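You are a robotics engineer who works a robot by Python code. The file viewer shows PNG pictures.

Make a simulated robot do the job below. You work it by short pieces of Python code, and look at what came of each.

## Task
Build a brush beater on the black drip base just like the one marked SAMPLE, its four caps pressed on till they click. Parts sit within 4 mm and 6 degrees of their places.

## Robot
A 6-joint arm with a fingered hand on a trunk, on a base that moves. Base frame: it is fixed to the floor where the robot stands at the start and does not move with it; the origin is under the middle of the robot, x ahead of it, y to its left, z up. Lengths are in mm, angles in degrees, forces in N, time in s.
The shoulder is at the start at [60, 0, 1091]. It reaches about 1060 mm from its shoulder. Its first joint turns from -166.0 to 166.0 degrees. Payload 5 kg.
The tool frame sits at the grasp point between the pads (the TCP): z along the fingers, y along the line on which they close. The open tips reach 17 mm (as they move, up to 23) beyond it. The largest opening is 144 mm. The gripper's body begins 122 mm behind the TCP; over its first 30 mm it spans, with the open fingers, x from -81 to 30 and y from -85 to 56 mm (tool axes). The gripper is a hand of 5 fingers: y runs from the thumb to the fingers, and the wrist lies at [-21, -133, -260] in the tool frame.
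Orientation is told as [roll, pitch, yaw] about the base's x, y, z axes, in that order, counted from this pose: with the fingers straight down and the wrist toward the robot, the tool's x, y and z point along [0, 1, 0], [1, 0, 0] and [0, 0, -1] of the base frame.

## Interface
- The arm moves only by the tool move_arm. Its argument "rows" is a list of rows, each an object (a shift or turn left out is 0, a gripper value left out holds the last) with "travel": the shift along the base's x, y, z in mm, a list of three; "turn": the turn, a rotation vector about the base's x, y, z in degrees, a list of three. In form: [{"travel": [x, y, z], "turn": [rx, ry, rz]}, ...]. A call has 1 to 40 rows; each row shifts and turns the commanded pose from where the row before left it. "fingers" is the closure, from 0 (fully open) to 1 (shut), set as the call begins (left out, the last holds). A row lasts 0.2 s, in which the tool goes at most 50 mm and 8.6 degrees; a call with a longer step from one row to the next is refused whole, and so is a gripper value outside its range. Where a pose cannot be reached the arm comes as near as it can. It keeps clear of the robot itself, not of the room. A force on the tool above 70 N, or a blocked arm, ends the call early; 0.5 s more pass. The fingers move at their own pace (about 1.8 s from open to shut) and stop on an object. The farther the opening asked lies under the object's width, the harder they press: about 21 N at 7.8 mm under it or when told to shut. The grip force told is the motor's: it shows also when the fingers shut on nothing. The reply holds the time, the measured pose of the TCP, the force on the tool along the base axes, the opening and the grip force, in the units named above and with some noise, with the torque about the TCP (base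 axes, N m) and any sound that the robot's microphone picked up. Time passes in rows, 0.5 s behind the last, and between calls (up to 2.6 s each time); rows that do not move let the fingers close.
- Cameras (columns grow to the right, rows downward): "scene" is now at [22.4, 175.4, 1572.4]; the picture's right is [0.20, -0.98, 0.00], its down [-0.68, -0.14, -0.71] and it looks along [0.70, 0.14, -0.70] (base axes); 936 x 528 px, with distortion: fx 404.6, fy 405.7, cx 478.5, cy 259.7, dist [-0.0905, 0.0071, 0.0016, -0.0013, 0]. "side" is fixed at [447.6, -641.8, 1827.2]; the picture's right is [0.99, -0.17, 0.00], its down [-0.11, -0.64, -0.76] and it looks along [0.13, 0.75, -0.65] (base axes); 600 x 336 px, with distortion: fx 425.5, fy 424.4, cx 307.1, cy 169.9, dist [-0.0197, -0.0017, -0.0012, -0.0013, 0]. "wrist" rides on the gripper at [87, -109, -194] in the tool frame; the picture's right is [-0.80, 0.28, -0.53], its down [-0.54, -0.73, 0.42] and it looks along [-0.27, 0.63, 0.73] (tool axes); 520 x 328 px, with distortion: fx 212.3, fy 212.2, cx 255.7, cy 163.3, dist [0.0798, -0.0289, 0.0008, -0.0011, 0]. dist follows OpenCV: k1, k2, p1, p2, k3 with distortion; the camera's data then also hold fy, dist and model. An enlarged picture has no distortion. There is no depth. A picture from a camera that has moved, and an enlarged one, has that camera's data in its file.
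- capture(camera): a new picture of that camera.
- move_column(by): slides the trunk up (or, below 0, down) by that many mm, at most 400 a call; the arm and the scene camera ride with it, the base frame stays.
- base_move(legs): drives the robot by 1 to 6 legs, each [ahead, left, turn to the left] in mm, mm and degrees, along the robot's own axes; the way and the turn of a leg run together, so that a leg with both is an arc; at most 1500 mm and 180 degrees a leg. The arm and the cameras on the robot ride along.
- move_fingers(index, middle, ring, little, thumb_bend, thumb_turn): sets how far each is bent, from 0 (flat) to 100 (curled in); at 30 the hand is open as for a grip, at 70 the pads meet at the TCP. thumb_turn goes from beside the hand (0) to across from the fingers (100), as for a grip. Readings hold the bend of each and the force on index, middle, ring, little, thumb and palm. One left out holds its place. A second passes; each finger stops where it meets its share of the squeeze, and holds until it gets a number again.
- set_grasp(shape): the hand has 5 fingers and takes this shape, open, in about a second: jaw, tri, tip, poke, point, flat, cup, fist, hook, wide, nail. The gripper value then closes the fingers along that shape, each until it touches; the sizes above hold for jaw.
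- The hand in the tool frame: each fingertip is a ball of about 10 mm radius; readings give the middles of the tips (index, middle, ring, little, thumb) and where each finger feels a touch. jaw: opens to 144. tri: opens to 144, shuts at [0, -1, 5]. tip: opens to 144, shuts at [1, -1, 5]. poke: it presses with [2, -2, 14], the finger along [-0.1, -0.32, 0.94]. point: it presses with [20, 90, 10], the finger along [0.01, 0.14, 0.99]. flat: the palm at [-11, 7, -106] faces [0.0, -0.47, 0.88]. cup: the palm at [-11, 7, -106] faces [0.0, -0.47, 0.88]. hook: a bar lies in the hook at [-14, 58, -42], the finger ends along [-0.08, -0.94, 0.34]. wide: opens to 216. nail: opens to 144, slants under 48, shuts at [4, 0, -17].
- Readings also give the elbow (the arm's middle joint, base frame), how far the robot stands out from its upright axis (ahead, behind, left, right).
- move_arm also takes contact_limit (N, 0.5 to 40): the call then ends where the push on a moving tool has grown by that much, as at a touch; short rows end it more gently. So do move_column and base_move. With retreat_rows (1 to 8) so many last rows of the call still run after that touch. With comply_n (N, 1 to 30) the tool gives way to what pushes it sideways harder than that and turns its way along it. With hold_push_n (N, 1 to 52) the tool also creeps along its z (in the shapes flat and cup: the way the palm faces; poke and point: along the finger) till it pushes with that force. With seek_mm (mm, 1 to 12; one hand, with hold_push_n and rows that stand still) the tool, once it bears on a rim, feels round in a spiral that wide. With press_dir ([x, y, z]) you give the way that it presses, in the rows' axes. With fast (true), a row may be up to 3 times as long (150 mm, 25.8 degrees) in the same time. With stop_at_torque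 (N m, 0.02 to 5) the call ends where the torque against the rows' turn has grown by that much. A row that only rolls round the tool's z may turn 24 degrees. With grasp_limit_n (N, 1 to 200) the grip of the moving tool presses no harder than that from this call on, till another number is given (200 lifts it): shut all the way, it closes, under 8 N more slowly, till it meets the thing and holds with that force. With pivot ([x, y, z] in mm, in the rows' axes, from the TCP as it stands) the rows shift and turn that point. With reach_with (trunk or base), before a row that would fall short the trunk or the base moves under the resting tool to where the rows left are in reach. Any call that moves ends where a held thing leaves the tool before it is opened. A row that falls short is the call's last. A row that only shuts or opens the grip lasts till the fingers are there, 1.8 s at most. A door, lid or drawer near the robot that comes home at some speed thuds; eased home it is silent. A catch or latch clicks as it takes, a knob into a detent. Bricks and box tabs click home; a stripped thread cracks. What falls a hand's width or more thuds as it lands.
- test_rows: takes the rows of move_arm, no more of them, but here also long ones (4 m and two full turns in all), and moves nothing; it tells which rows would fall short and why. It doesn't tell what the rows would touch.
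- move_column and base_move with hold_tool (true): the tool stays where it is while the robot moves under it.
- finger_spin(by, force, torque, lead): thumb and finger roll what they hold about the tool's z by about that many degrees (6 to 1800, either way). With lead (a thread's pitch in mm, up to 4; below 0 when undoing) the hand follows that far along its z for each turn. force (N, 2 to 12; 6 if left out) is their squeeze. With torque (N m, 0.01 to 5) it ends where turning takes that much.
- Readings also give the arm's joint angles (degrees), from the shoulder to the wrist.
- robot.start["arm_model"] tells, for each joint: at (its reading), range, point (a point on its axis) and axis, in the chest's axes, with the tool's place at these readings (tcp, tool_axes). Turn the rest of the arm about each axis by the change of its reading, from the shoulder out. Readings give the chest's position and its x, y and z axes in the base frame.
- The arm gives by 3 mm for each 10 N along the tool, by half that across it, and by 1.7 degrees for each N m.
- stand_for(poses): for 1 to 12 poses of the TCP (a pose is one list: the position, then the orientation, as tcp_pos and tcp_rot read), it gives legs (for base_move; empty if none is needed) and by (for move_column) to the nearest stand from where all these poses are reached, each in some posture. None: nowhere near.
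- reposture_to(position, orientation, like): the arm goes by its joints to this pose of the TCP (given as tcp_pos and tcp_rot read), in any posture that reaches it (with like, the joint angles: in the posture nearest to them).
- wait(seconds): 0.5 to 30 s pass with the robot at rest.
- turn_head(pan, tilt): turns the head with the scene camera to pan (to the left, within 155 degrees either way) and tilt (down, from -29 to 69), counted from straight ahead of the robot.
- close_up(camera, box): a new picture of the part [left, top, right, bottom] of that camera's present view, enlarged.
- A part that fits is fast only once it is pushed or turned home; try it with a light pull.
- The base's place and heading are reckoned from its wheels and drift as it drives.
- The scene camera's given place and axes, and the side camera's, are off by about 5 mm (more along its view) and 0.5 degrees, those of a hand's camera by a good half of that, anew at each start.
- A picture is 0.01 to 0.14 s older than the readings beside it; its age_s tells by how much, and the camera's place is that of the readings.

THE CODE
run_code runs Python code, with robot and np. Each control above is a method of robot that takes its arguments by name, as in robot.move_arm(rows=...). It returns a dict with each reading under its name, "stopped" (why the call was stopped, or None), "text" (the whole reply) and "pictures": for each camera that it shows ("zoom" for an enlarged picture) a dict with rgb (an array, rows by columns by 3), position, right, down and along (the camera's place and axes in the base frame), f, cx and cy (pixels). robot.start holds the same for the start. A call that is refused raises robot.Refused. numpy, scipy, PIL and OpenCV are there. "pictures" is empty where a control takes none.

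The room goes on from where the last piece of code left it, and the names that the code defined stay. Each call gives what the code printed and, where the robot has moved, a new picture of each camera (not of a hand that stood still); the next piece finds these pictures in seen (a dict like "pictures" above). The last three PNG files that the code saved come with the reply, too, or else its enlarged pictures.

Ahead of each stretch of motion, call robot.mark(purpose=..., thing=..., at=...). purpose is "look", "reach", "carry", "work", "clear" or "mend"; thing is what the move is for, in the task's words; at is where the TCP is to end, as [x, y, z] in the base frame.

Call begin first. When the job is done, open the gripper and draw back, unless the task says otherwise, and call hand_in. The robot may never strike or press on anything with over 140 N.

Request:
begin()

```text
The code runs in /workdir/runs/start0.
time_s: 0.0
tcp_pos: [238.1, 462.0, 1069.9]
tcp_rot: [-0.1, -0.1, 0.0]
wrist_force: [0.1, 0.3, -0.1]
moment: [0.01, 0.03, 0.01]
grip_width: 143.5
gripper_force: 0.1
shape: jaw
bend: [30.0, 30.0, 30.0, 30.0, 30.0, 97.0]
finger forces: [0.0, 0.1, 0.1, 0.0, 0.1, 0.0]
fingertips: [[9.5, 80.1, 5.5], [-15.7, 82.0, 5.7], [-38.4, 82.3, -0.2], [-60.8, 80.6, -26.3], [0.2, -83.2, 3.2]]
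joint angles: [-84.2, 0.9, 0.0, 110.4, -63.4, 82.5, 75.1]
elbow: [67.1, 47.4, 1443.5]
trunk travel left (down, up): [-500.0, 90.0]
robot x, y, heading: [-1.4, 4.5, -0.0]
stands out: [346.0, 319.0, 567.0, 319.0]
chest position: [-0.4, 1.3, 1091.4]
chest axes: [[1.0, 0.0, 0.0001], [0.0, 1.0, -0.0015], [-0.0001, 0.0015, 1.0]]
head pan, tilt: [11.8, 44.4]
at 0 s; pictures: scene, wrist, side
```

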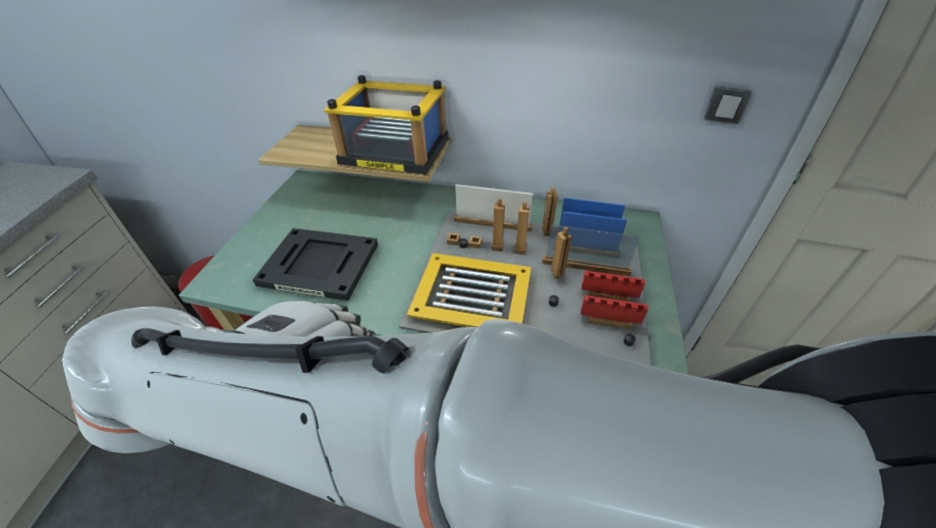

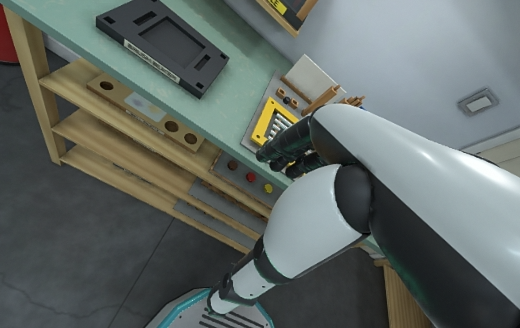

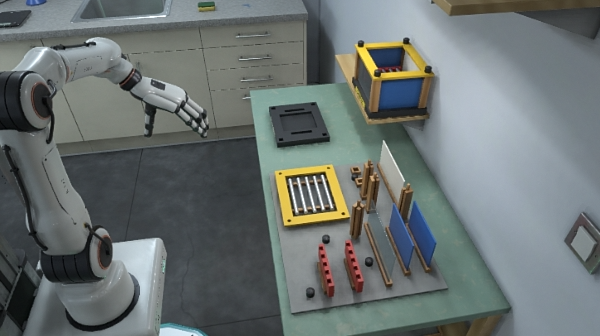

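```python
from PIL import Image
import json
print({k:(v if k!='pictures' else list(v)) for k,v in robot.start.items()})
def save(p,name):
    Image.fromarray(np.asarray(p['rgb']).astype(np.uint8)).save(name)
def cu(cam,box,name=None):
    r=robot.close_up(camera=cam,box=box)
    p=r['pictures']['zoom']
    if name: save(p,name)
    return p
z1=cu('scene',[310,60,470,190],'a.png')
z2=cu('scene',[400,170,670,360],'b.png')
z3=cu('scene',[240,210,400,310],'c.png')
print({k:(v if k!='rgb' else v.shape) for k,v in z1.items()})
```

```text
{'stopped': None, 'text': 'time_s: 0.0\ntcp_pos: [238.1, 462.0, 1069.9]\ntcp_rot: [-0.1, -0.1, 0.0]\nwrist_force: [0.1, 0.3, -0.1]\nmoment: [0.01, 0.03, 0.01]\ngrip_width: 143.5\ngripper_force: 0.1\nshape: jaw\nbend: [30.0, 30.0, 30.0, 30.0, 30.0, 97.0]\nfinger forces: [0.0, 0.1, 0.1, 0.0, 0.1, 0.0]\nfingertips: [[9.5, 80.1, 5.5], [-15.7, 82.0, 5.7], [-38.4, 82.3, -0.2], [-60.8, 80.6, -26.3], [0.2, -83.2, 3.2]]\njoint angles: [-84.2, 0.9, 0.0, 110.4, -63.4, 82.5, 75.1]\nelbow: [67.1, 47.4, 1443.5]\ntrunk travel left (down, up): [-500.0, 90.0]\nrobot x, y, heading: [-1.4, 4.5, -0.0]\nstands out: [346.0, 319.0, 567.0, 319.0]\nchest position: [-0.4, 1.3, 1091.4]\nchest axes: [[1.0, 0.0, 0.0001], [0.0, 1.0, -0.0015], [-0.0001, 0.0015, 1.0]]\nhead pan, tilt: [11.8, 44.4]', 'time_s': 0.0, 'tcp_pos': [238.1, 462.0, 1069.9], 'tcp_rot': [-0.1, -0.1, 0.0], 'wrist_force': [0.1, 0.3, -0.1], 'moment': [0.01, 0.03, 0.01], 'grip_width': 143.5, 'gripper_force': 0.1, 'shape': 'jaw', 'bend': [30.0, 30.0, 30.0, 30.0, 30.0, 97.0], 'finger forces': [0.0, 0.1, 0.1, 0.0, 0.1, 0.0], 'fingertips': [[9.5, 80.1, 5.5], [-15.7, 82.0, 5.7], [-38.4, 82.3, -0.2], [-60.8, 80.6, -26.3], [0.2, -83.2, 3.2]], 'joint angles': [-84.2, 0.9, 0.0, 110.4, -63.4, 82.5, 75.1], 'elbow':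 [67.1, 47.4, 1443.5], 'trunk travel left (down, up)': [-500.0, 90.0], 'robot x, y, heading': [-1.4, 4.5, -0.0], 'stands out': [346.0, 319.0, 567.0, 319.0], 'chest position': [-0.4, 1.3, 1091.4], 'chest axes': [[1.0, 0.0, 0.0001], [0.0, 1.0, -0.0015], [-0.0001, 0.0015, 1.0]], 'head pan, tilt': [11.8, 44.4], 'pictures': ['scene', 'wrist', 'side'], 'arm_model': {'at': [-84.17, 0.95, 0.0, 110.41, -63.37, 82.49, 75.15], 'range': [[-164.0, 164.0], [-84.0, 118.0], [0.0, 0.0], [2.0, 147.0], [-164.0, 164.0], [-164.0, 164.0], [-172.0, 172.0]], 'point': [[60.1, -1.4, -171.4], [60.2, -1.7, 0.2], [60.3, -0.1, 106.3], [64.8, 42.6, 353.3], [78.6, 178.4, 342.2], [105.0, 437.0, 241.0], [147.1, 437.2, 185.1]], 'axis': [[-0.0001, 0.0015, -1.0], [-0.9948, 0.1016, 0.0003], [0.0, 0.0, 0.0], [-0.9948, 0.1016, 0.0003], [0.0946, 0.9271, -0.3627], [-0.3676, 0.2238, -0.9027], [0.6017, 0.0017, -0.7987]], 'slides': [False, False, False, False, False, False, False], 'tcp': [238.3, 458.9, -19.2], 'tool_axes': [[-0.0001, 1.0, 0.0021], [1.0, 0.0001, -0.0001], [-0.0001, 0.0021, -1.0]]}}
{'position': array([  22.4,  175.4, 1572.4]), 'right': array([ 0.2043, -0.9789,  0.0015]), 'down': array([-0.6843, -0.1439, -0.7149]), 'along': array([ 0.7   ,  0.145 , -0.6992]), 'f': 1541.4, 'cx': 818.1, 'cy': 791.2, 'age_s': 0.04, 'rgb': (526, 936, 3)}
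at 0 s; pictures: a.png, b.png, c.png
```

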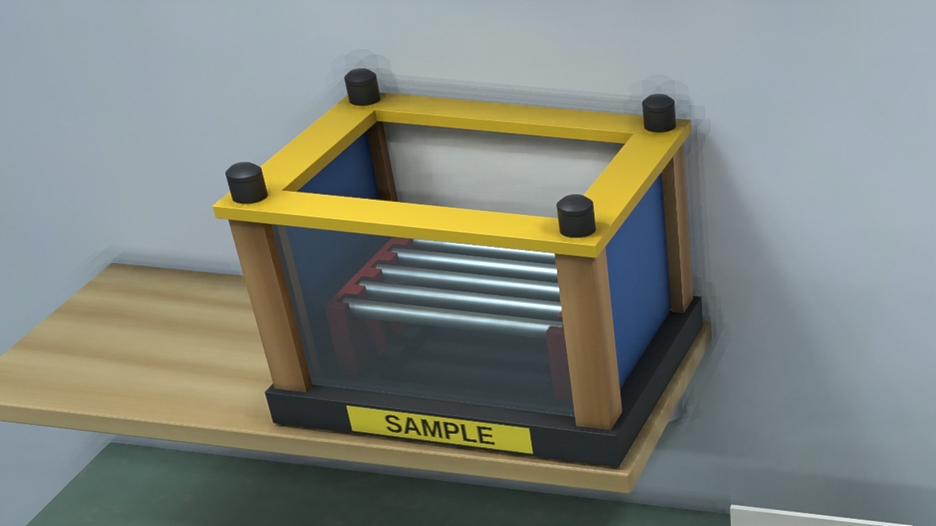

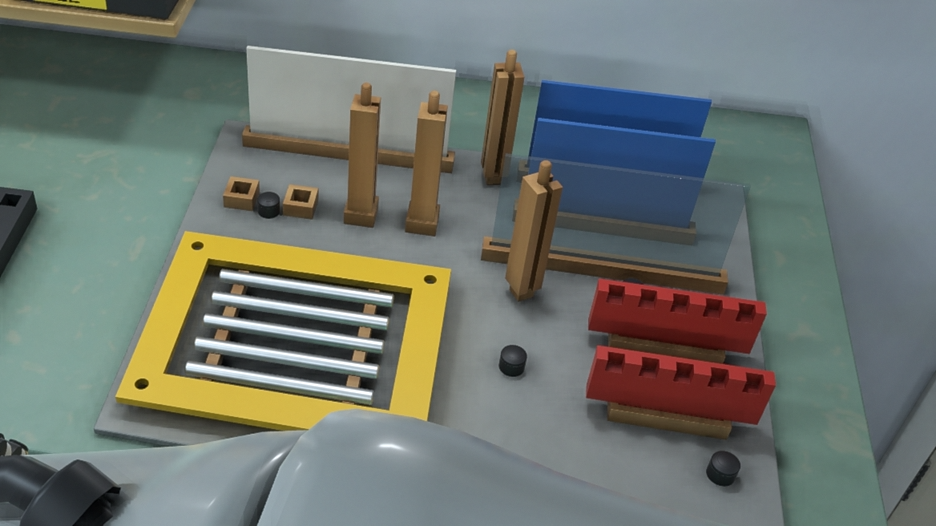

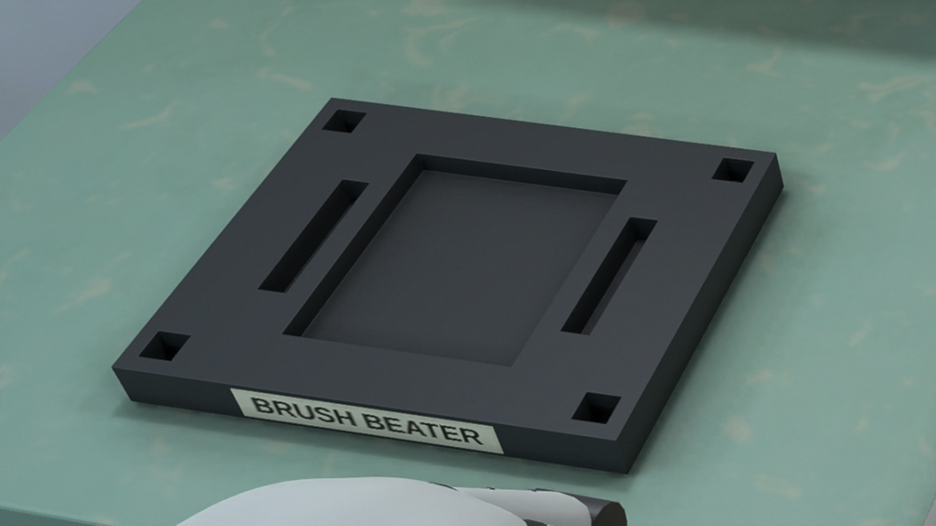

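```python
s1=cu('side',[330,30,450,130],'a.png')
s2=cu('side',[265,135,455,320],'b.png')
s3=cu('side',[255,90,345,155],'c.png')
```

```text
at 0 s; pictures: a.png, b.png, c.png
```

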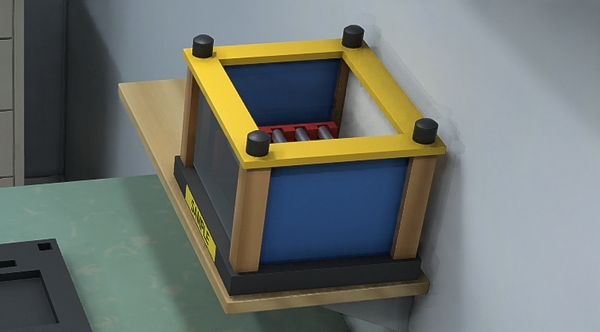

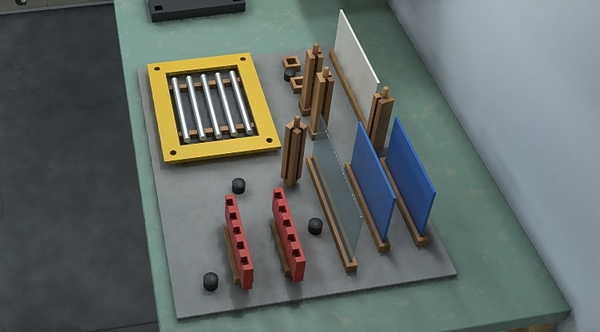

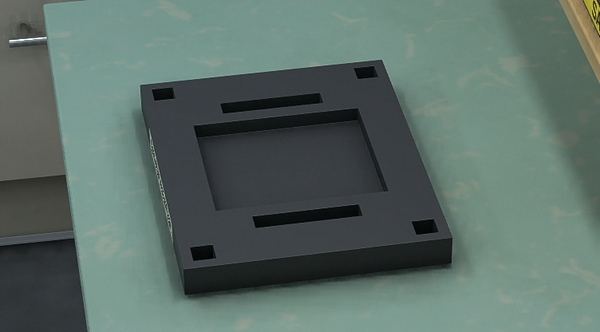

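```python
z4=cu('scene',[435,175,591,263],'a.png')
z5=cu('scene',[520,205,676,293],'b.png')
z6=cu('scene',[530,260,686,348],'c.png')
```

```text
at 0 s; pictures: a.png, b.png, c.png
```

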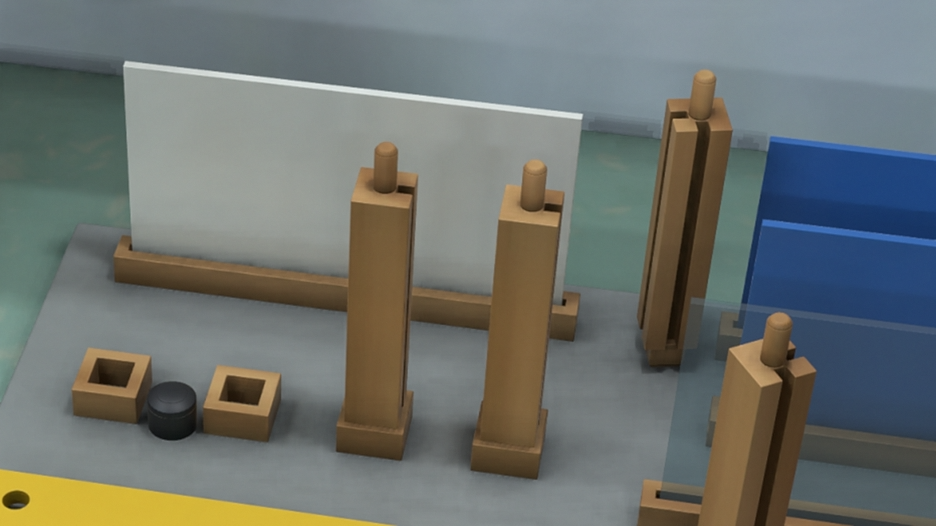

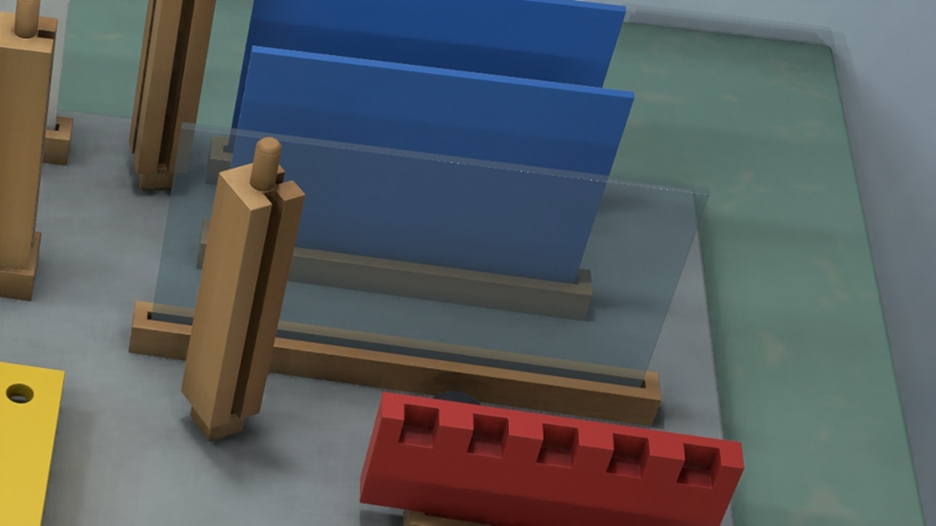

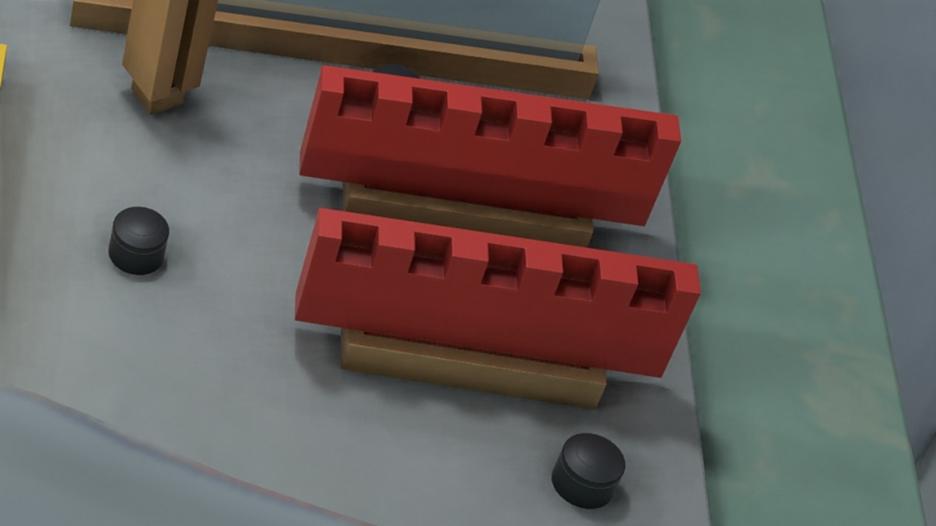

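```python
s4=cu('side',[325,150,425,206],'a.png')
s5=cu('side',[325,192,425,248],'b.png')
s6=cu('side',[295,238,405,300],'c.png')
```

```text
at 0 s; pictures: a.png, b.png, c.png
```

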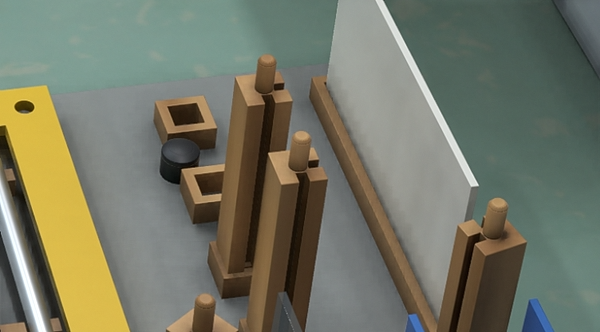

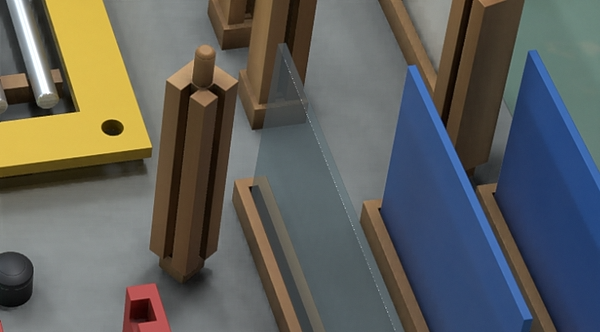

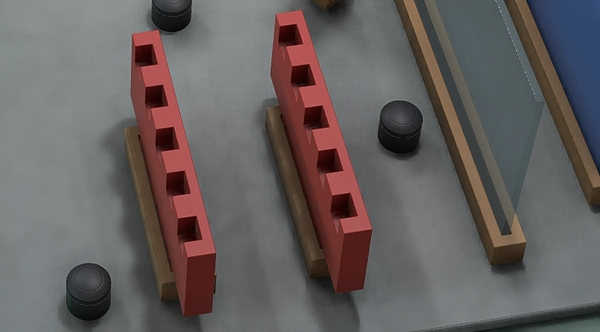

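```python
z7=cu('scene',[395,245,551,333],'a.png')
s7=cu('side',[265,160,375,230],'b.png')
s8=cu('side',[345,35,445,91],'c.png')
```

```text
at 0 s; pictures: a.png, b.png, c.png
```

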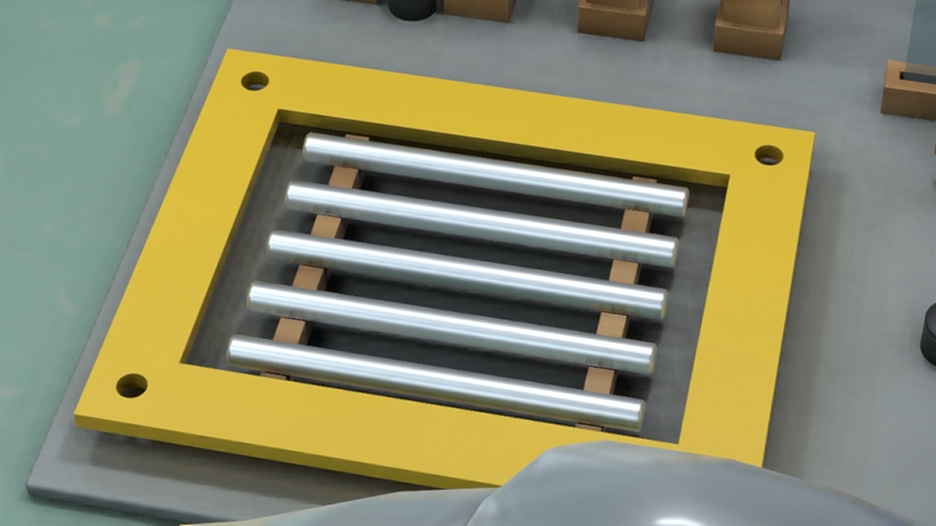

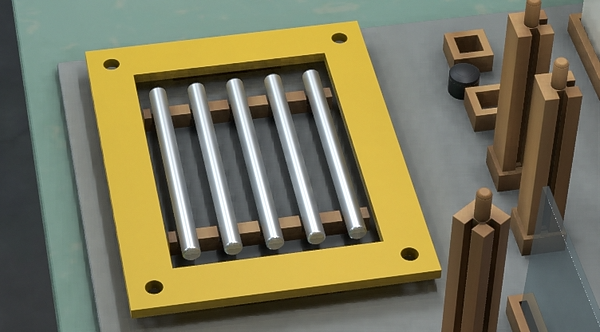

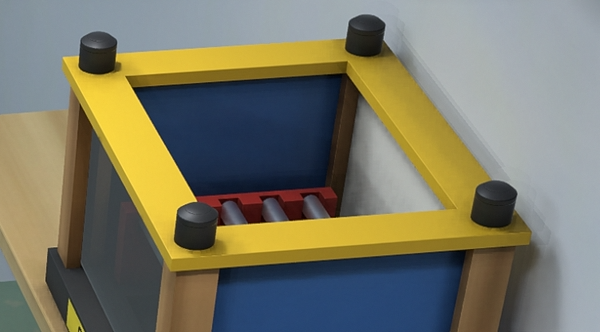

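```python
w1=cu('wrist',[90,0,240,105],'a.png')
w2=cu('wrist',[230,45,370,170],'b.png')
z8=cu('scene',[320,95,450,180],'c.png')
print({k:(v if k!='rgb' else v.shape) for k,v in robot.start['pictures']['wrist'].items()})
print({k:(v if k!='rgb' else v.shape) for k,v in robot.start['pictures']['scene'].items()})
print({k:(v if k!='rgb' else v.shape) for k,v in robot.start['pictures']['side'].items()})
import time
```

```text
{'position': array([ 129.6,  550.1, 1263.6]), 'right': array([ 0.2841, -0.7954,  0.5355]), 'down': array([-0.7253, -0.5435, -0.4226]), 'along': array([ 0.6272, -0.2683, -0.7312]), 'f': 212.3, 'cx': 255.7, 'cy': 163.3, 'fy': 212.2, 'dist': array([ 0.0798, -0.0289,  0.0008, -0.0011,  0.    ]), 'model': 'radial', 'age_s': 0.013, 'rgb': (328, 520, 3)}
{'position': array([  22.4,  175.4, 1572.4]), 'right': array([ 0.2043, -0.9789,  0.0015]), 'down': array([-0.6843, -0.1439, -0.7149]), 'along': array([ 0.7   ,  0.145 , -0.6992]), 'f': 404.6, 'cx': 478.5, 'cy': 259.7, 'fy': 405.7, 'dist': array([-0.0905,  0.0071,  0.0016, -0.0013,  0.    ]), 'model': 'radial', 'age_s': 0.04, 'rgb': (528, 936, 3)}
{'position': array([ 447.6, -641.8, 1827.2]), 'right': array([ 0.9854, -0.1704,  0.    ]), 'down': array([-0.1114, -0.6442, -0.7567]), 'along': array([ 0.1289,  0.7456, -0.6538]), 'f': 425.5, 'cx': 307.1, 'cy': 169.9, 'fy': 424.4, 'dist': array([-0.0197, -0.0017, -0.0012, -0.0013,  0.    ]), 'model': 'radial', 'age_s': 0.045, 'rgb': (336, 600, 3)}
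at 0 s; pictures: a.png, b.png, c.png
```

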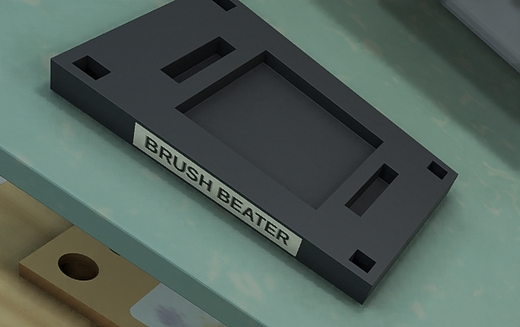

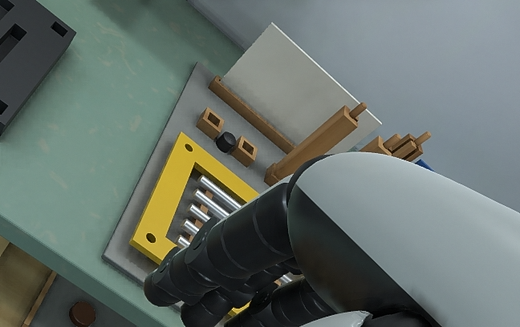

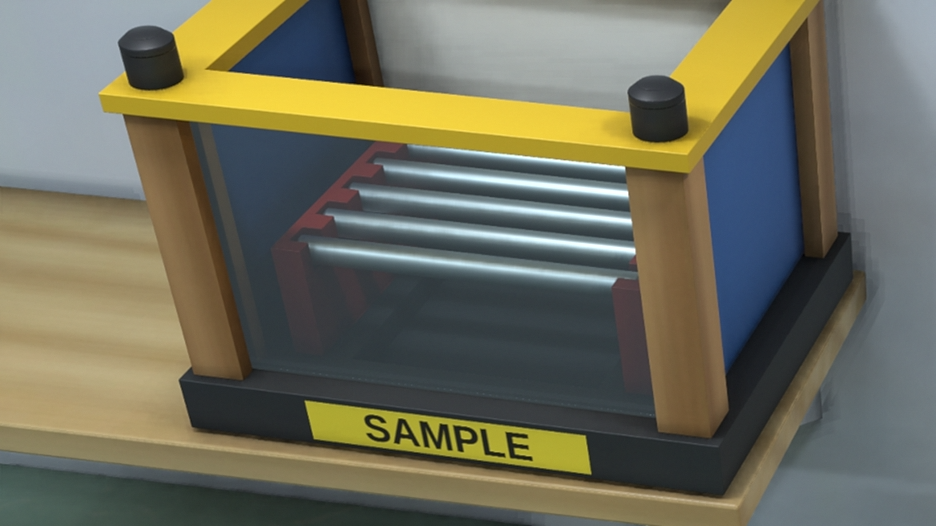

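```python
import cv2, pickle
from scipy.spatial.transform import Rotation as Rot
from scipy.optimize import least_squares
np.set_printoptions(precision=2,suppress=True,linewidth=160)
def camR(p):
    R=np.array([p['right'],p['down'],p['along']],float).T
    U,_,Vt=np.linalg.svd(R); return U@Vt
def ray(p,u,v):
    fy=p.get('fy',p['f'])
    if 'dist' in p and p['dist'] is not None:
        K=np.array([[p['f'],0,p['cx']],[0,fy,p['cy']],[0,0,1]])
        xy=cv2.undistortPoints(np.array([[[u,v]]],float),K,np.array(p['dist'],float))[0,0]
    else: xy=[(u-p['cx'])/p['f'],(v-p['cy'])/fy]
    d=camR(p)@np.array([xy[0],xy[1],1.]); return np.array(p['position'],float),d/np.linalg.norm(d)
def proj(p,X):
    X=np.atleast_2d(np.array(X,float)); c=(X-p['position'])@camR(p)
    x=c[:,0]/c[:,2];y=c[:,1]/c[:,2]
    if 'dist' in p and p['dist'] is not None:
        k1,k2,p1,p2,k3=p['dist'];r2=x*x+y*y;g=1+k1*r2+k2*r2*r2+k3*r2**3
        x,y=x*g+2*p1*x*y+p2*(r2+2*x*x),y*g+p1*(r2+2*y*y)+2*p2*x*y
    return np.c_[p['f']*x+p['cx'],p.get('fy',p['f'])*y+p['cy']]
def tri(obs):
    A=np.zeros((3,3));b=np.zeros(3);rs=[]
    for p,u,v in obs:
        o,d=ray(p,u,v);M=np.eye(3)-np.outer(d,d);A+=M;b+=M@o;rs.append((o,M))
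    X=np.linalg.solve(A,b);return X,np.array([np.linalg.norm(M@(X-o)) for o,M in rs])
def onz(p,u,v,z):
    o,d=ray(p,u,v);return o+d*(z-o[2])/d[2]
pts={
'bFL':[(z3,112,367),(s3,140,85),(w1,51,58)],
'bFR':[(z3,616,440),(s3,183,268),(w1,371,286)],
'bBR':[(z3,776,153),(s3,452,237),(w1,459,174)],
'bBL':[(z3,332,98),(s3,384,59)],
'bFRb':[(z3,627,473),(s3,185,295),(w1,362,304)],
'bBRb':[(z3,783,188),(s3,452,263)],
'fBL':[(z7,228,49),(s7,358,21),(w2,181,131)],
'fBR':[(z7,815,131),(s7,441,270)],
'fFL':[(z7,75,414),(s7,86,51),(w2,129,243)],
'wTL':[(z4,124,64),(w2,272,23),(s2,341,10)],
'wTR':[(z4,582,117),(s4,472,187),(w2,382,122)],
'pin1':[(z4,386,148),(s4,266,60)],
'pin2':[(z4,535,166),(s4,302,136)],
'pin3':[(z4,705,75),(s4,497,203)],
'pin4':[(z4,779,319),(s5,204,50)],
'capA':[(z4,172,394),(s4,180,150)],
'capB':[(z6,139,226),(s7,0,0)][:1]+[(s2,238,181)],
'capC':[(z6,591,455),(s6,88,278)],
'smpFL':[(z1,244,170),(s8,98,38)],
'smpFR':[(z1,575,202),(s8,197,211)],
'smpBR':[(z1,659,100),(s8,495,190)],
'smpBL':[(z1,360,75),(s8,367,22)],
}
for k,o in pts.items():
    X,r=tri(o);print(k,X,r)
```

```text
bFL [544.28 848.62 878.79] [10.24  6.75  4.45]
bFR [550.39 601.89 878.13] [9.46 6.37 4.14]
bBR [749.18 606.21 877.95] [9.93 6.23 4.27]
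bBL [741.83 846.4  881.34] [9.07 9.07]
bFRb [550.88 601.64 854.96] [8.91 5.34 4.17]
bBRb [746.14 599.92 858.09] [7.67 7.67]
fBL [723.34 444.85 879.  ] [9.26 5.49 4.29]
fBR [719.32 192.29 884.28] [5.11 5.11]
fFL [523.6  444.73 877.6 ] [8.34 7.08 4.08]
wTL [887.71 422.52 977.25] [8.87 3.94 5.3 ]
wTR [887.67 219.92 978.27] [8.92 3.51 5.72]
pin1 [ 794.08  286.84 1016.91] [5.85 5.85]
pin2 [ 795.04  227.88 1016.56] [5.99 5.99]
pin3 [ 872.8   167.16 1015.53] [5.7 5.7]
pin4 [ 719.34  129.08 1016.33] [4.96 4.96]
capA [782.15 374.27 881.52] [6.01 6.01]
capB [632.23 131.22 883.13] [5.36 5.36]
capC [558.15 -34.07 881.88] [3.93 3.93]
smpFL [ 870.28  712.46 1193.31] [8.89 8.89]
smpFR [ 865.74  499.18 1193.08] [7.42 7.42]
smpBR [1030.08  495.21 1192.61] [7.57 7.57]
smpBL [1036.37  710.33 1191.79] [8.81 8.81]
at 0 s; pictures: none, as the robot has not moved
```

```python
def corr(p,c):
    q=dict(p);R=Rot.from_rotvec(np.radians(c[3:6])).as_matrix()@camR(p)
    q['position']=np.array(p['position'],float)+c[:3];q['right'],q['down'],q['along']=R.T;return q
def camid(p):
    x=p['position'];return 0 if abs(x[2]-1572)<3 else (1 if x[2]>1800 else 2)
names=list(pts)
X0=np.array([tri(pts[k])[0] for k in names])
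lev=[['bFL','bFR','bBR','bBL'],['fBL','fBR','fFL'],['wTL','wTR'],['pin1','pin2','pin3','pin4'],['smpFL','smpFR','smpBR','smpBL'],['capA','capB','capC'],['bFRb','bBRb']]
def res(v):
    C=v[:18].reshape(3,6);X=v[18:].reshape(-1,3);r=[]
    for i,k in enumerate(names):
        sg=3 if k[:3] in('pin','cap','smp') else 1.2
        for p,u,w in pts[k]:
            r+=list((proj(corr(p,C[camid(p)]),X[i])[0]-[u,w])/sg)
    for j,(a,b) in enumerate([(5,.5),(5,.5),(2.5,.3)]):
        r+=list(C[j,:3]/a)+list(C[j,3:]/b)
    for g in lev:
        z=np.array([X[names.index(k),2] for k in g]);r+=list((z-z.mean())/.3)
    return np.array(r)
so=least_squares(res,np.r_[np.zeros(18),X0.ravel()],loss='soft_l1')
C0=so.x[:18].reshape(3,6);print(C0,so.cost)
for k,x in zip(names,so.x[18:].reshape(-1,3)):
    print(k,x,tri([(corr(p,C0[camid(p)]),u,w) for p,u,w in pts[k]])[1])
```

```text
[[-5.65  2.75  1.48  0.38 -0.38  0.08]
 [ 1.03 -0.65 -2.03 -0.15 -0.09  0.13]
 [ 0.71 -0.45  0.12 -0.01  0.17 -0.03]] 10.144984800169164
bFL [545.66 854.06 876.14] [0.27 0.45 0.19]
bFR [551.42 605.12 876.12] [0.41 0.24 0.37]
bBR [750.78 609.91 876.16] [0.14 0.06 0.11]
bBL [745.9  859.51 876.08] [0.31 0.31]
bFRb [552.33 605.75 851.96] [0.49 0.84 0.54]
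bBRb [751.2  610.71 851.86] [0.15 0.15]
fBL [724.7  447.78 877.01] [0.43 0.09 0.43]
fBR [725.28 198.38 877.06] [0.2 0.2]
fFL [524.76 446.79 876.98] [1.29 1.63 2.57]
wTL [888.89 425.45 976.72] [0.38 0.29 0.12]
wTR [888.85 221.36 976.73] [0.92 1.11 1.96]
pin1 [ 799.47  293.34 1012.16] [0.04 0.04]
pin2 [ 800.14  233.52 1012.15] [0.41 0.41]
pin3 [ 878.01  172.12 1012.14] [0.18 0.18]
pin4 [ 723.66  133.44 1012.12] [0.17 0.17]
capA [788.74 382.9  874.33] [0.44 0.44]
capB [637.54 136.12 874.32] [0.68 0.68]
capC [562.36 -30.96 874.3 ] [0.31 0.31]
smpFL [ 873.04  721.24 1192.61] [0.62 0.62]
smpFR [ 868.6   505.79 1192.59] [0.27 0.27]
smpBR [1033.71  502.03 1192.61] [0. 0.]
smpBL [1039.14  718.23 1192.6 ] [0.14 0.14]
at 0 s; pictures: none, as the robot has not moved
```

```python
def cc(p): return corr(p,C0[camid(p)])
def T(*o):
    X,r=tri([(cc(p),u,v) for p,u,v in o]);return np.r_[X,r.max()]
def Z(p,z,*uv): return np.array([onz(cc(p),u,v,z) for u,v in uv])
def Rz(a): return Rot.from_euler('z',a,degrees=True).as_matrix()
bc=np.array([648.4,732.1,876.1]);by=1.2
def inb(P): return (P-bc)@Rz(by)
print('corners',inb(Z(z3,876.1,(112,367),(616,440),(776,153),(332,98))))
print('sockFL',inb(Z(z3,876.1,(139,356),(172,361),(191,335),(158,331))))
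print('sockFR',inb(Z(z3,876.1,(571,419),(607,424),(620,397),(585,392))))
print('sockBR',inb(Z(z3,876.1,(712,179),(744,183),(754,162),(722,158))))
print('sockBL',inb(Z(z3,876.1,(322,130),(351,133),(366,112),(337,109))))
print('slotL',inb(Z(z3,876.1,(258,289),(285,293),(369,183),(343,180))))
print('slotR',inb(Z(z3,876.1,(560,331),(589,335),(658,220),(630,217))))
print('well',inb(Z(z3,876.1,(282,335),(512,366),(628,181),(417,154))))
print('frame',Z(z7,877,(228,49),(815,131),(75,414),(277,109),(730,174),(179,362),(678,443),(255,81),(769,155),(132,385)))
print('frame s',Z(s7,877,(358,21),(441,270),(86,51),(130,311),(111,64),(339,38),(409,254),(154,287)))
print('hole dia',Z(z7,877,(241,80),(269,82),(755,154),(783,156)))
print('rod ends R',T((z7,688,201),(s7,358,232)),T((z7,643,416),(s7,191,254)))
print('rod ends L',T((z7,305,147),(s7,310,76)),T((z7,229,350),(s7,157,94)))
print('rack1 top',T((z6,318,209),(s6,156,30)),T((z6,698,265),(s6,214,252)),T((z6,699,294),(s6,188,256)),T((z6,314,236),(s6,131,33)))
print('rack2 top',T((z6,322,66),(s6,302,11)),T((z6,679,116),(s6,372,230)),T((z6,680,142),(s6,344,233)),T((z6,319,91),(s6,276,14)))
print('rack1 bot',T((z6,662,377),(s6,185,316)),'rack2 bot',T((z6,645,225),(s6,336,294)))
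print('blue1',T((z5,252,48),(s5,411,66)),T((z5,633,95),(s5,527,322)))
print('blue2',T((z4,769,139),(s5,531,51)),T((z5,625,8),(s2,434,193)))
print('clear',T((z5,181,124),(s5,283,44)),T((z5,708,191),(s6,539,101)))
```

```text
corners [[ -99.93  124.27    0.  ]
 [ -99.43 -125.03    0.  ]
 [  99.94 -124.19    0.  ]
 [  99.55  125.08    0.  ]]
sockFL [[-91.25 116.01   0.  ]
 [-91.37  98.99   0.  ]
 [-74.39  99.79   0.  ]
 [-74.83 116.65   0.  ]]
sockFR [[ -91.32  -99.7     0.  ]
 [ -91.19 -117.02    0.  ]
 [ -74.65 -115.93    0.  ]
 [ -74.67  -98.83    0.  ]]
sockBR [[  74.84  -99.43    0.  ]
 [  74.89 -116.64    0.  ]
 [  91.19 -115.62    0.  ]
 [  91.17  -98.22    0.  ]]
sockBL [[ 74.33 116.62   0.  ]
 [ 74.84 100.41   0.  ]
 [ 92.08 101.33   0.  ]
 [ 91.59 117.73   0.  ]]
slotL [[-40.36  85.39   0.  ]
 [-40.5   71.09   0.  ]
 [ 40.29  71.34   0.  ]
 [ 40.    85.56   0.  ]]
slotR [[-40.28 -70.46   0.  ]
 [-40.25 -85.07   0.  ]
 [ 40.84 -84.78   0.  ]
 [ 40.38 -70.11   0.  ]]
well [[-66.58  57.49   0.  ]
 [-65.52 -58.44   0.  ]
 [ 65.63 -57.9    0.  ]
 [ 65.58  58.23   0.  ]]
frame [[724.47 447.72 877.  ]
 [725.63 198.37 877.  ]
 [524.77 446.67 877.  ]
 [693.57 417.49 877.  ]
 [694.33 229.02 877.  ]
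 [556.01 416.75 877.  ]
 [556.38 228.69 877.  ]
 [707.86 431.05 877.  ]
 [708.14 215.04 877.  ]
 [541.97 430.49 877.  ]]
frame s [[724.93 447.94 877.  ]
 [724.93 198.41 877.  ]
 [525.27 447.7  877.  ]
 [524.8  197.02 877.  ]
 [541.26 430.71 877.  ]
 [707.33 431.59 877.  ]
 [708.01 215.39 877.  ]
 [542.34 214.45 877.  ]]
hole dia [[707.26 436.96 877.  ]
 [708.46 425.14 877.  ]
 [707.56 220.67 877.  ]
 [708.72 209.42 877.  ]]
rod ends R [680.69 243.85 872.51   0.25] [570.33 243.64 871.6    0.08]
rod ends L [680.44 402.23 870.37   0.31] [570.41 402.03 869.98   0.46]
rack1 top [616.4   75.09 922.52   0.05] [616.9  -58.85 923.07   0.4 ] [604.55 -58.31 921.79   0.65] [603.68  76.09 921.59   0.  ]
rack2 top [692.75  75.02 921.89   0.3 ] [692.77 -59.02 922.28   0.42] [679.37 -58.28 921.89   0.55] [679.27  75.8  921.31   0.28]
rack1 bot [604.8  -58.95 872.88   0.54] rack2 bot [679.67 -58.85 872.8    0.  ]
blue1 [830.29 140.58 976.3    0.07] [831.   -13.82 974.98   0.23]
blue2 [890.45 141.28 975.61   0.1 ] [889.9  -13.53 976.16   0.43]
clear [774.74 165.65 975.54   0.09] [773.81 -38.5  976.13   0.17]
at 0 s; pictures: none, as the robot has not moved
```

```python
def onplane(p,u,v,P0,n):
    o,d=ray(p,u,v);n=np.array(n,float);return o+d*((np.array(P0,float)-o)@n)/(d@n)
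def XP(p,x,*uv): return np.array([onplane(cc(p),u,v,[x,0,0],[1,0,0]) for u,v in uv])
print('p1 top',T((z4,351,203),(s4,233,77)),T((z4,410,208),(s4,246,107)),T((z4,418,175),(s4,293,100)))
print('p2 top',T((z4,499,220),(s4,268,153)),T((z4,559,227),(s4,279,185)),T((z4,564,192),(s4,327,179)))
print('p3 top',T((z4,732,127),(s4,484,252)),T((z4,726,98),(s4,527,244)))
print('p4 top',T((z4,728,349),(s5,166,80)),T((z4,760,387),(s5,204,104)),T((z4,815,369),(s5,238,82)))
print('p4 top b',T((z4,760,387),(s5,166,80)),T((z4,815,369),(s5,204,104)))
print('holder',T((z4,72,385),(s4,154,103)),T((z4,139,391),(s4,167,132)),T((z4,153,354),(s4,216,126)),T((z4,87,348),(s4,203,96)),T((z4,138,422),(s4,169,149))) 
print('rack face',XP(z6,604.2,(339,249),(375,253),(371,268),(336,264),(412,260),(448,264),(485,269),(521,273),(560,278),(596,283),(635,288),(672,292),(667,311),(631,306),(296,319),(662,377)))
print('rack top',Z(z6,922,(342,221),(378,225),(339,243),(375,247),(638,265),(676,269)))
print('rackholder',T((z6,604,381),(s6,163,286)),T((z6,598,407),(s6,164,300)))
print('cap',Z(z6,871,(111,230),(169,230),(556,460),(625,462)))
print('capD',onz(cc(s6),401,113,874.3))
print('table',Z(z2,852,(806,118),(95,430),(224,122)))
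print('sample top frame',T((z1,214,205),(s8,63,56)),T((z1,598,247),(s8,170,259)),T((z1,691,120),(s8,531,232)),T((z1,597,258),(s8,171,271)))
print('sample base',T((z1,615,431),(s1,231,277)),T((z1,616,466),(s1,230,296)),T((z1,703,297),(s1,421,262)))
print('shelf',T((z1,630,475),(s1,225,303)),T((z1,630,492),(s1,225,314)),T((z1,712,325),(s1,430,281)))
```

```text
p1 top [786.6  304.72 993.24   0.27] [786.88 280.59 993.73   0.11] [811.66 281.6  993.07   0.69]
p2 top [788.06 244.96 992.91   0.44] [786.73 220.73 993.77   0.13] [811.45 221.6  993.06   0.27]
p3 top [869.4  158.15 994.16   0.39] [892.66 161.92 992.38   0.21]
p4 top [714.76 145.68 992.28   8.54] [727.92 135.3  974.1    0.37] [734.2  120.82 991.31   8.59]
p4 top b [708.41 136.8  991.23   0.24] [721.25 117.54 992.67   0.36]
holder [784.43 426.85 874.59   1.41] [783.88 396.22 877.82   0.68] [812.88 397.37 876.05   0.26] [813.86 428.35 873.02   0.15] [786.13 398.78 859.64   1.43]
rack face [[604.2   66.14 916.04]
 [604.2   53.4  916.85]
 [604.2   53.21 908.36]
 [604.2   65.69 907.6 ]
 [604.2   40.08 916.13]
 [604.2   27.48 916.94]
 [604.2   14.5  917.29]
 [604.2    2.04 918.1 ]
 [604.2  -11.46 918.61]
 [604.2  -23.91 918.87]
 [604.2  -37.27 919.37]
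 [604.2  -49.76 920.24]
 [604.2  -50.9  909.73]
 [604.2  -38.49 909.44]
 [604.2   74.3  873.01]
 [604.2  -59.15 872.89]]
rack top [[612.68  66.26 922.  ]
 [613.39  53.34 922.  ]
 [601.76  67.19 922.  ]
 [602.48  54.39 922.  ]
 [613.05 -38.26 922.  ]
 [613.88 -51.47 922.  ]]
rackholder [598.92 -38.86 870.9    0.62] [598.74 -39.4  857.55   0.88]
cap [[636.14 146.51 871.  ]
 [640.76 124.14 871.  ]
 [559.66 -19.34 871.  ]
 [563.81 -43.59 871.  ]]
capD [739.93  38.68 874.3 ]
table [[1059.24 -151.91  852.  ]
 [ 506.59  461.55  852.  ]
 [ 925.3   465.68  852.  ]]
sample top frame [ 857.18  737.83 1175.71    0.22] [ 850.54  488.06 1174.75    0.7 ] [1050.99  485.66 1174.74    0.14] [ 852.63  490.13 1166.6     0.46]
sample base [ 852.68  489.89 1047.48    1.66] [ 854.85  493.02 1020.88    0.45] [1050.83  484.3  1046.26    0.43]
shelf [ 845.99  480.74 1021.3     0.18] [ 848.05  482.66 1006.49    0.35] [1064.74  483.4  1019.58    1.93]
at 0 s; pictures: none, as the robot has not moved
```

```python
AM=robot.start['arm_model']
JI=[0,1,3,4,5,6]
q_at=np.array(AM['at'])[JI];JP=np.array(AM['point'])[JI];JA=np.array(AM['axis'])[JI];JA/=np.linalg.norm(JA,axis=1)[:,None];JR=np.array(AM['range'])[JI]
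tcp0=np.array(AM['tcp']);TA0=np.array(AM['tool_axes']).T
R0=np.array([[0,1,0],[1,0,0],[0,0,-1.]]).T
def rpy2R(r): return Rot.from_euler('xyz',r,degrees=True).as_matrix()@R0
def R2rpy(R): return Rot.from_matrix(R@R0.T).as_euler('xyz',degrees=True)
def fk(q,full=False):
    R=np.eye(3);t=np.zeros(3);P=[];A=[]
    for i in range(6):
        P.append(R@JP[i]+t);A.append(R@JA[i])
        Ri=Rot.from_rotvec(JA[i]*np.radians(q[i]-q_at[i])).as_matrix()
        t=R@(JP[i]-Ri@JP[i])+t;R=R@Ri
    if full: return R@tcp0+t,R@TA0,np.array(P),np.array(A)
    return R@tcp0+t,R@TA0
def ik(p,R,q,it=60):
    q=np.array(q,float)
    for _ in range(it):
        x,Rx,P,A=fk(q,True)
        e=np.r_[p-x,300*Rot.from_matrix(R@Rx.T).as_rotvec()]
        if np.linalg.norm(e)<.05: break
        J=np.r_[np.cross(A,x-P).T,300*A.T]
        dq=np.degrees(np.linalg.solve(J.T@J+25*np.eye(6),J.T@e));dq*=min(1,12/np.abs(dq).max())
        q=np.clip(q+dq,JR[:,0],JR[:,1])
    return q,np.linalg.norm(e)
def follow(q,p1,R1,n=12):
    p0,Ra=fk(q);rv=Rot.from_matrix(R1@Ra.T).as_rotvec();w=0
    for s in np.linspace(0,1,n+1)[1:]:
        q,e=ik(p0+s*(p1-p0),Rot.from_rotvec(rv*s).as_matrix()@Ra,q);w=max(w,e)
    return q,w
keys=[('home',[640,400,1100],0),('rack',[610,8,900],0),('rackL+90',[647,810,905],90),('home',[640,400,1100],0),('rackR-90',[650,654,905],-90),('home',[640,400,1100],0),
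('rod',[570,323,872],0),('rodp',[703,733,920],0),('post3',[878,172,975],0),('postBR',[733,626,980],0),('postFL',[563,838,980],0),('postFR90',[568,622,980],90),('postBL-45',[729,842,980],-45),('blue2',[890,63,960],0),('blueL90',[646,840,980],90),('white',[889,323,960],0),('capC',[562,-31,868],0)]
for st in [(60,350,0),(100,400,0),(100,450,0),(100,300,0)]:
    for zc in (1091,):
        ch=np.array([st[0],st[1],zc]);q=q_at.copy();print(st,zc)
        for n,p,yaw in keys:
            q,w=follow(q,np.array(p)-ch,rpy2R([0,0,yaw]))
            x,Rx,P,A=fk(q,True)
            print('  ',n,q.round(0),round(w,1),'elbow',(P[2]+ch).round(0))
```

```text
(60, 350, 0) 1091
   home [ -5.  -9. 116. -16.  41.  -3.] 0.0 elbow [ 105.  347. 1447.]
   rack [ 45.  23. 108.  43.  37. -97.] 0.0 elbow [ 242.  224. 1402.]
   rackL+90 [ -31.   41.   78.   28.   57. -100.] 0.0 elbow [ 345.  483. 1332.]
   home [ -5.  -9. 116. -16.  41.  -3.] 0.0 elbow [ 105.  347. 1447.]
   rackR-90 [-41.  47.  69. -63. 111. 101.] 0.0 elbow [ 335.  534. 1305.]
   home [ -5.  -9. 116. -16.  41.  -3.] 0.0 elbow [ 105.  347. 1447.]
   rod [   8.    2.  143.  102.    6. -112.] 0.0 elbow [ 170.  340. 1444.]
   rodp [-39.  31.  93. 147. -39. -99.] 0.0 elbow [ 287.  483. 1375.]
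   post3 [  17.   37.   71.  164.  -37. -172.] 189.0 elbow [ 352.  276. 1351.]
   postBR [ -28.   22.   98.  156.  -37. -119.] 0.0 elbow [ 267.  426. 1406.]
   postFL [-57.  24.  94. 153. -56. -83.] 0.0 elbow [ 220.  499. 1398.]
   postFR90 [ -10.   -5.  129.  164.   -6. -172.] 447.4 elbow [ 126.  349. 1447.]
   postBL-45 [ -50.   69.   17.  164. -120.  -47.] 155.4 elbow [ 341.  611. 1184.]
   blue2 [  25.   44.   60.  164.  -39. -172.] 227.7 elbow [ 368.  230. 1317.]
   blueL90 [ -29.   23.   91.  164.  -20. -172.] 362.4 elbow [ 273.  433. 1401.]
   white [   4.   37.   74.  164.  -37. -172.] 163.9 elbow [ 365.  332. 1349.]
   capC [  52.   26.  110.   47.   40. -109.] 166.1 elbow [ 235.  198. 1392.]
(100, 400, 0) 1091
   home [  3. -15. 122.  -8.  42. -16.] 0.0 elbow [ 103.  401. 1443.]
   rack [  52.   24.  106.   41.   43. -103.] 0.0 elbow [ 271.  254. 1397.]
   rackL+90 [ -29.   32.   93.   33.   53. -107.] 0.0 elbow [ 355.  504. 1370.]
   home [  3. -15. 122.  -8.  42. -16.] 0.0 elbow [ 103.  401. 1443.]
   rackR-90 [-40.  37.  86. -59. 101. 108.] 0.0 elbow [ 346.  553. 1352.]
   home [  3. -15. 122.  -8.  42. -16.] 0.0 elbow [ 103.  401. 1443.]
   rod [  19.   -2.  147.   89.   13. -111.] 2.9 elbow [ 184.  389. 1446.]
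   rodp [-37.  22. 106. 141. -34. -96.] 0.0 elbow [ 295.  501. 1404.]
   post3 [  23.   32.   79.  164.  -32. -172.] 191.0 elbow [ 364.  312. 1370.]
   postBR [ -25.   13.  109.  154.  -32. -121.] 0.0 elbow [ 267.  448. 1427.]
   postFL [-57.  15. 107. 149. -53. -80.] 0.0 elbow [ 230.  506. 1423.]
   postFR90 [  -4.  -16.  139.  164.   -5. -172.] 478.1 elbow [  98.  394. 1442.]
   postBL-45 [-49.  48.  55. 164. -98. -49.] 61.4 elbow [ 350.  616. 1299.]
   blue2 [  31.   40.   66.  164.  -35. -172.] 235.6 elbow [ 382.  264. 1335.]
   blueL90 [ -26.   14.  105.  164.  -15. -172.] 370.2 elbow [ 270.  452. 1426.]
   white [   9.   31.   84.  164.  -31. -172.] 145.3 elbow [ 373.  365. 1374.]
   capC [  59.   28.  106.   43.   45. -113.] 177.7 elbow [ 263.  225. 1384.]
(100, 450, 0) 1091
   home [ 11. -14. 122.   0.  43. -29.] 0.0 elbow [ 111.  458. 1444.]
   rack [  56.   30.   98.   37.   48. -103.] 0.0 elbow [ 279.  275. 1378.]
   rackL+90 [ -24.   29.   98.   34.   55. -113.] 0.0 elbow [ 348.  532. 1381.]
   home [ 11. -14. 122.   0.  43. -29.] 0.0 elbow [ 111.  458. 1444.]
   rackR-90 [-36.  32.  93. -59.  96. 109.] 0.0 elbow [ 339.  577. 1370.]
   home [ 11. -14. 122.   0.  43. -29.] 0.0 elbow [ 111.  458. 1444.]
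   rod [  28.    1.  144.   80.   19. -112.] 0.0 elbow [ 199.  427. 1444.]
   rodp [-33.  18. 112. -57.  30.  66.] 0.0 elbow [ 285.  528. 1415.]
   post3 [ 27.  40.  70.  14.  45. -54.] 0.0 elbow [ 389.  332. 1338.]
   postBR [-20.  10. 113. -37.  28.  36.] 0.0 elbow [ 256.  482. 1432.]
   postFL [-54.   9. 115. -59.  49.  72.] 0.0 elbow [ 215.  523. 1435.]
   postFR90 [  -5.    5.  119.   24.   71. -128.] 0.0 elbow [ 230.  454. 1440.]
   postBL-45 [-46.  40.  69. -65.  90.  76.] 0.0 elbow [ 340.  634. 1336.]
   blue2 [ 34.  55.  46.  11.  58. -62.] 0.0 elbow [ 418.  272. 1262.]
   blueL90 [ -27.   25.   92.   26.   61. -103.] 0.0 elbow [ 327.  533. 1394.]
   white [ 14.  33.  83.   9.  33. -35.] 0.0 elbow [ 381.  394. 1365.]
   capC [  62.   34.   96.   38.   50. -112.] 0.0 elbow [ 268.  246. 1363.]
(100, 300, 0) 1091
   home [-13. -14. 121. -24.  43.  10.] 0.0 elbow [ 114.  287. 1444.]
   rack [  45.   15.  121.   50.   34. -102.] 0.0 elbow [ 251.  209. 1424.]
   rackL+90 [-37.  40.  80.  29.  52. -94.] 0.0 elbow [ 368.  452. 1336.]
   home [-13. -14. 121. -24.  43.  10.] 0.0 elbow [ 114.  287. 1444.]
   rackR-90 [-46.  48.  67. -63. 115. 103.] 0.0 elbow [ 360.  506. 1300.]
   home [-13. -14. 121. -24.  43.  10.] 0.0 elbow [ 114.  287. 1444.]
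   rod [ -1.  -5. 147.  14.  -2. -12.] 39.3 elbow [ 169.  298. 1447.]
   rodp [-45.  31.  92. 147. -44. -92.] 0.0 elbow [ 314.  453. 1373.]
   post3 [  14.   29.   84.  164.  -31. -172.] 158.5 elbow [ 360.  249. 1381.]
   postBR [ -35.   20.   99.  153.  -40. -108.] 0.0 elbow [ 292.  390. 1409.]
   postFL [-63.  28.  89. 155. -62. -78.] 0.0 elbow [ 252.  475. 1386.]
   postFR90 [ -18.   -6.  129.  164.   -8. -172.] 407.7 elbow [ 164.  299. 1447.]
   postBL-45 [ -55.   77.    2.  164. -131.  -42.] 179.1 elbow [ 362.  588. 1135.]
   blue2 [  11.   96.    2.  164. -125. -172.] 770.8 elbow [ 501.  235. 1012.]
   blueL90 [ -68.  118.    2.  164. -145. -172.] 716.3 elbow [269. 572. 891.]
   white [ -13.  104.    2.  164. -134. -161.] 635.2 elbow [485. 372. 965.]
   capC [   7.  118.    2.  164. -153. -172.] 722.8 elbow [452. 262. 890.]
at 0 s; pictures: none, as the robot has not moved
```

```python
keys=[('rack',[610,8,900],0),('rackL+90',[647,810,905],90),('rackR-90',[650,654,905],-90),
('rod',[570,323,872],0),('rod5',[680,323,872],0),('rodp',[593,731,920],0),('post3',[878,172,975],0),('post3up',[878,172,1130],0),('postBR',[733,626,980],0),('postFL',[563,838,980],0),('postFR90',[568,622,980],90),('postBL-45',[729,842,980],-45),('blue2',[890,63,960],0),('blue2up',[890,63,1110],0),('blueL90',[646,840,980],90),('blueL90up',[646,840,1110],90),('white',[889,323,960],0),('capC',[562,-31,868],0)]
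def evalstand(st,verbose=False):
    ch=np.array(st,float);qh,w=follow(q_at.copy(),np.array([700,420,1050])-ch,rpy2R([0,0,0]));out=[]
    for n,p,yaw in keys:
        q,w=follow(qh,np.array(p)-ch,rpy2R([0,0,yaw]),6);out.append(np.r_[q,w])
        if verbose: print('  ',n,q.round(0),round(w,1),'elbow',(fk(q,True)[2][2]+ch).round(0))
    o=np.array(out);return o
for x in (60,110):
  for y in (330,380,430):
    for z in (1000,930,860):
        o=evalstand((x,y,z));print(x,y,z,'err',o[:,6].max().round(1),'elb',o[:,2].min().round(),o[:,2].max().round(),'q5',o[:,4].min().round(),o[:,4].max().round(),'q6',o[:,5].min().round(),o[:,5].max().round())
```

```text
60 330 1000 err 41.3 elb 15.0 139.0 q5 18.0 127.0 q6 -108.0 87.0
60 330 930 err 64.2 elb 6.0 134.0 q5 30.0 142.0 q6 -105.0 73.0
60 330 860 err 772.7 elb 2.0 126.0 q5 42.0 164.0 q6 -125.0 41.0
60 380 1000 err 37.6 elb 5.0 138.0 q5 20.0 129.0 q6 -114.0 91.0
60 380 930 err 67.1 elb 3.0 132.0 q5 32.0 131.0 q6 -111.0 80.0
60 380 860 err 100.2 elb 2.0 125.0 q5 43.0 148.0 q6 -110.0 62.0
60 430 1000 err 55.4 elb 2.0 136.0 q5 23.0 113.0 q6 -121.0 93.0
60 430 930 err 85.3 elb 5.0 130.0 q5 34.0 128.0 q6 -118.0 83.0
60 430 860 err 112.4 elb 11.0 123.0 q5 45.0 138.0 q6 -117.0 69.0
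110 330 1000 err 14.4 elb 7.0 147.0 q5 17.0 134.0 q6 -107.0 95.0
110 330 930 err 37.9 elb 18.0 141.0 q5 30.0 136.0 q6 -103.0 82.0
110 330 860 err 66.5 elb 2.0 133.0 q5 42.0 155.0 q6 -101.0 62.0
110 380 1000 err 3.4 elb 10.0 145.0 q5 20.0 116.0 q6 -113.0 97.0
110 380 930 err 35.0 elb 7.0 139.0 q5 31.0 135.0 q6 -110.0 86.0
110 380 860 err 68.6 elb 14.0 132.0 q5 43.0 143.0 q6 -108.0 71.0
110 430 1000 err 22.8 elb 20.0 143.0 q5 23.0 110.0 q6 -120.0 99.0
110 430 930 err 52.9 elb 4.0 137.0 q5 34.0 121.0 q6 -117.0 88.0
110 430 860 err 84.3 elb 15.0 129.0 q5 45.0 141.0 q6 -116.0 75.0
at 0 s; pictures: none, as the robot has not moved
```

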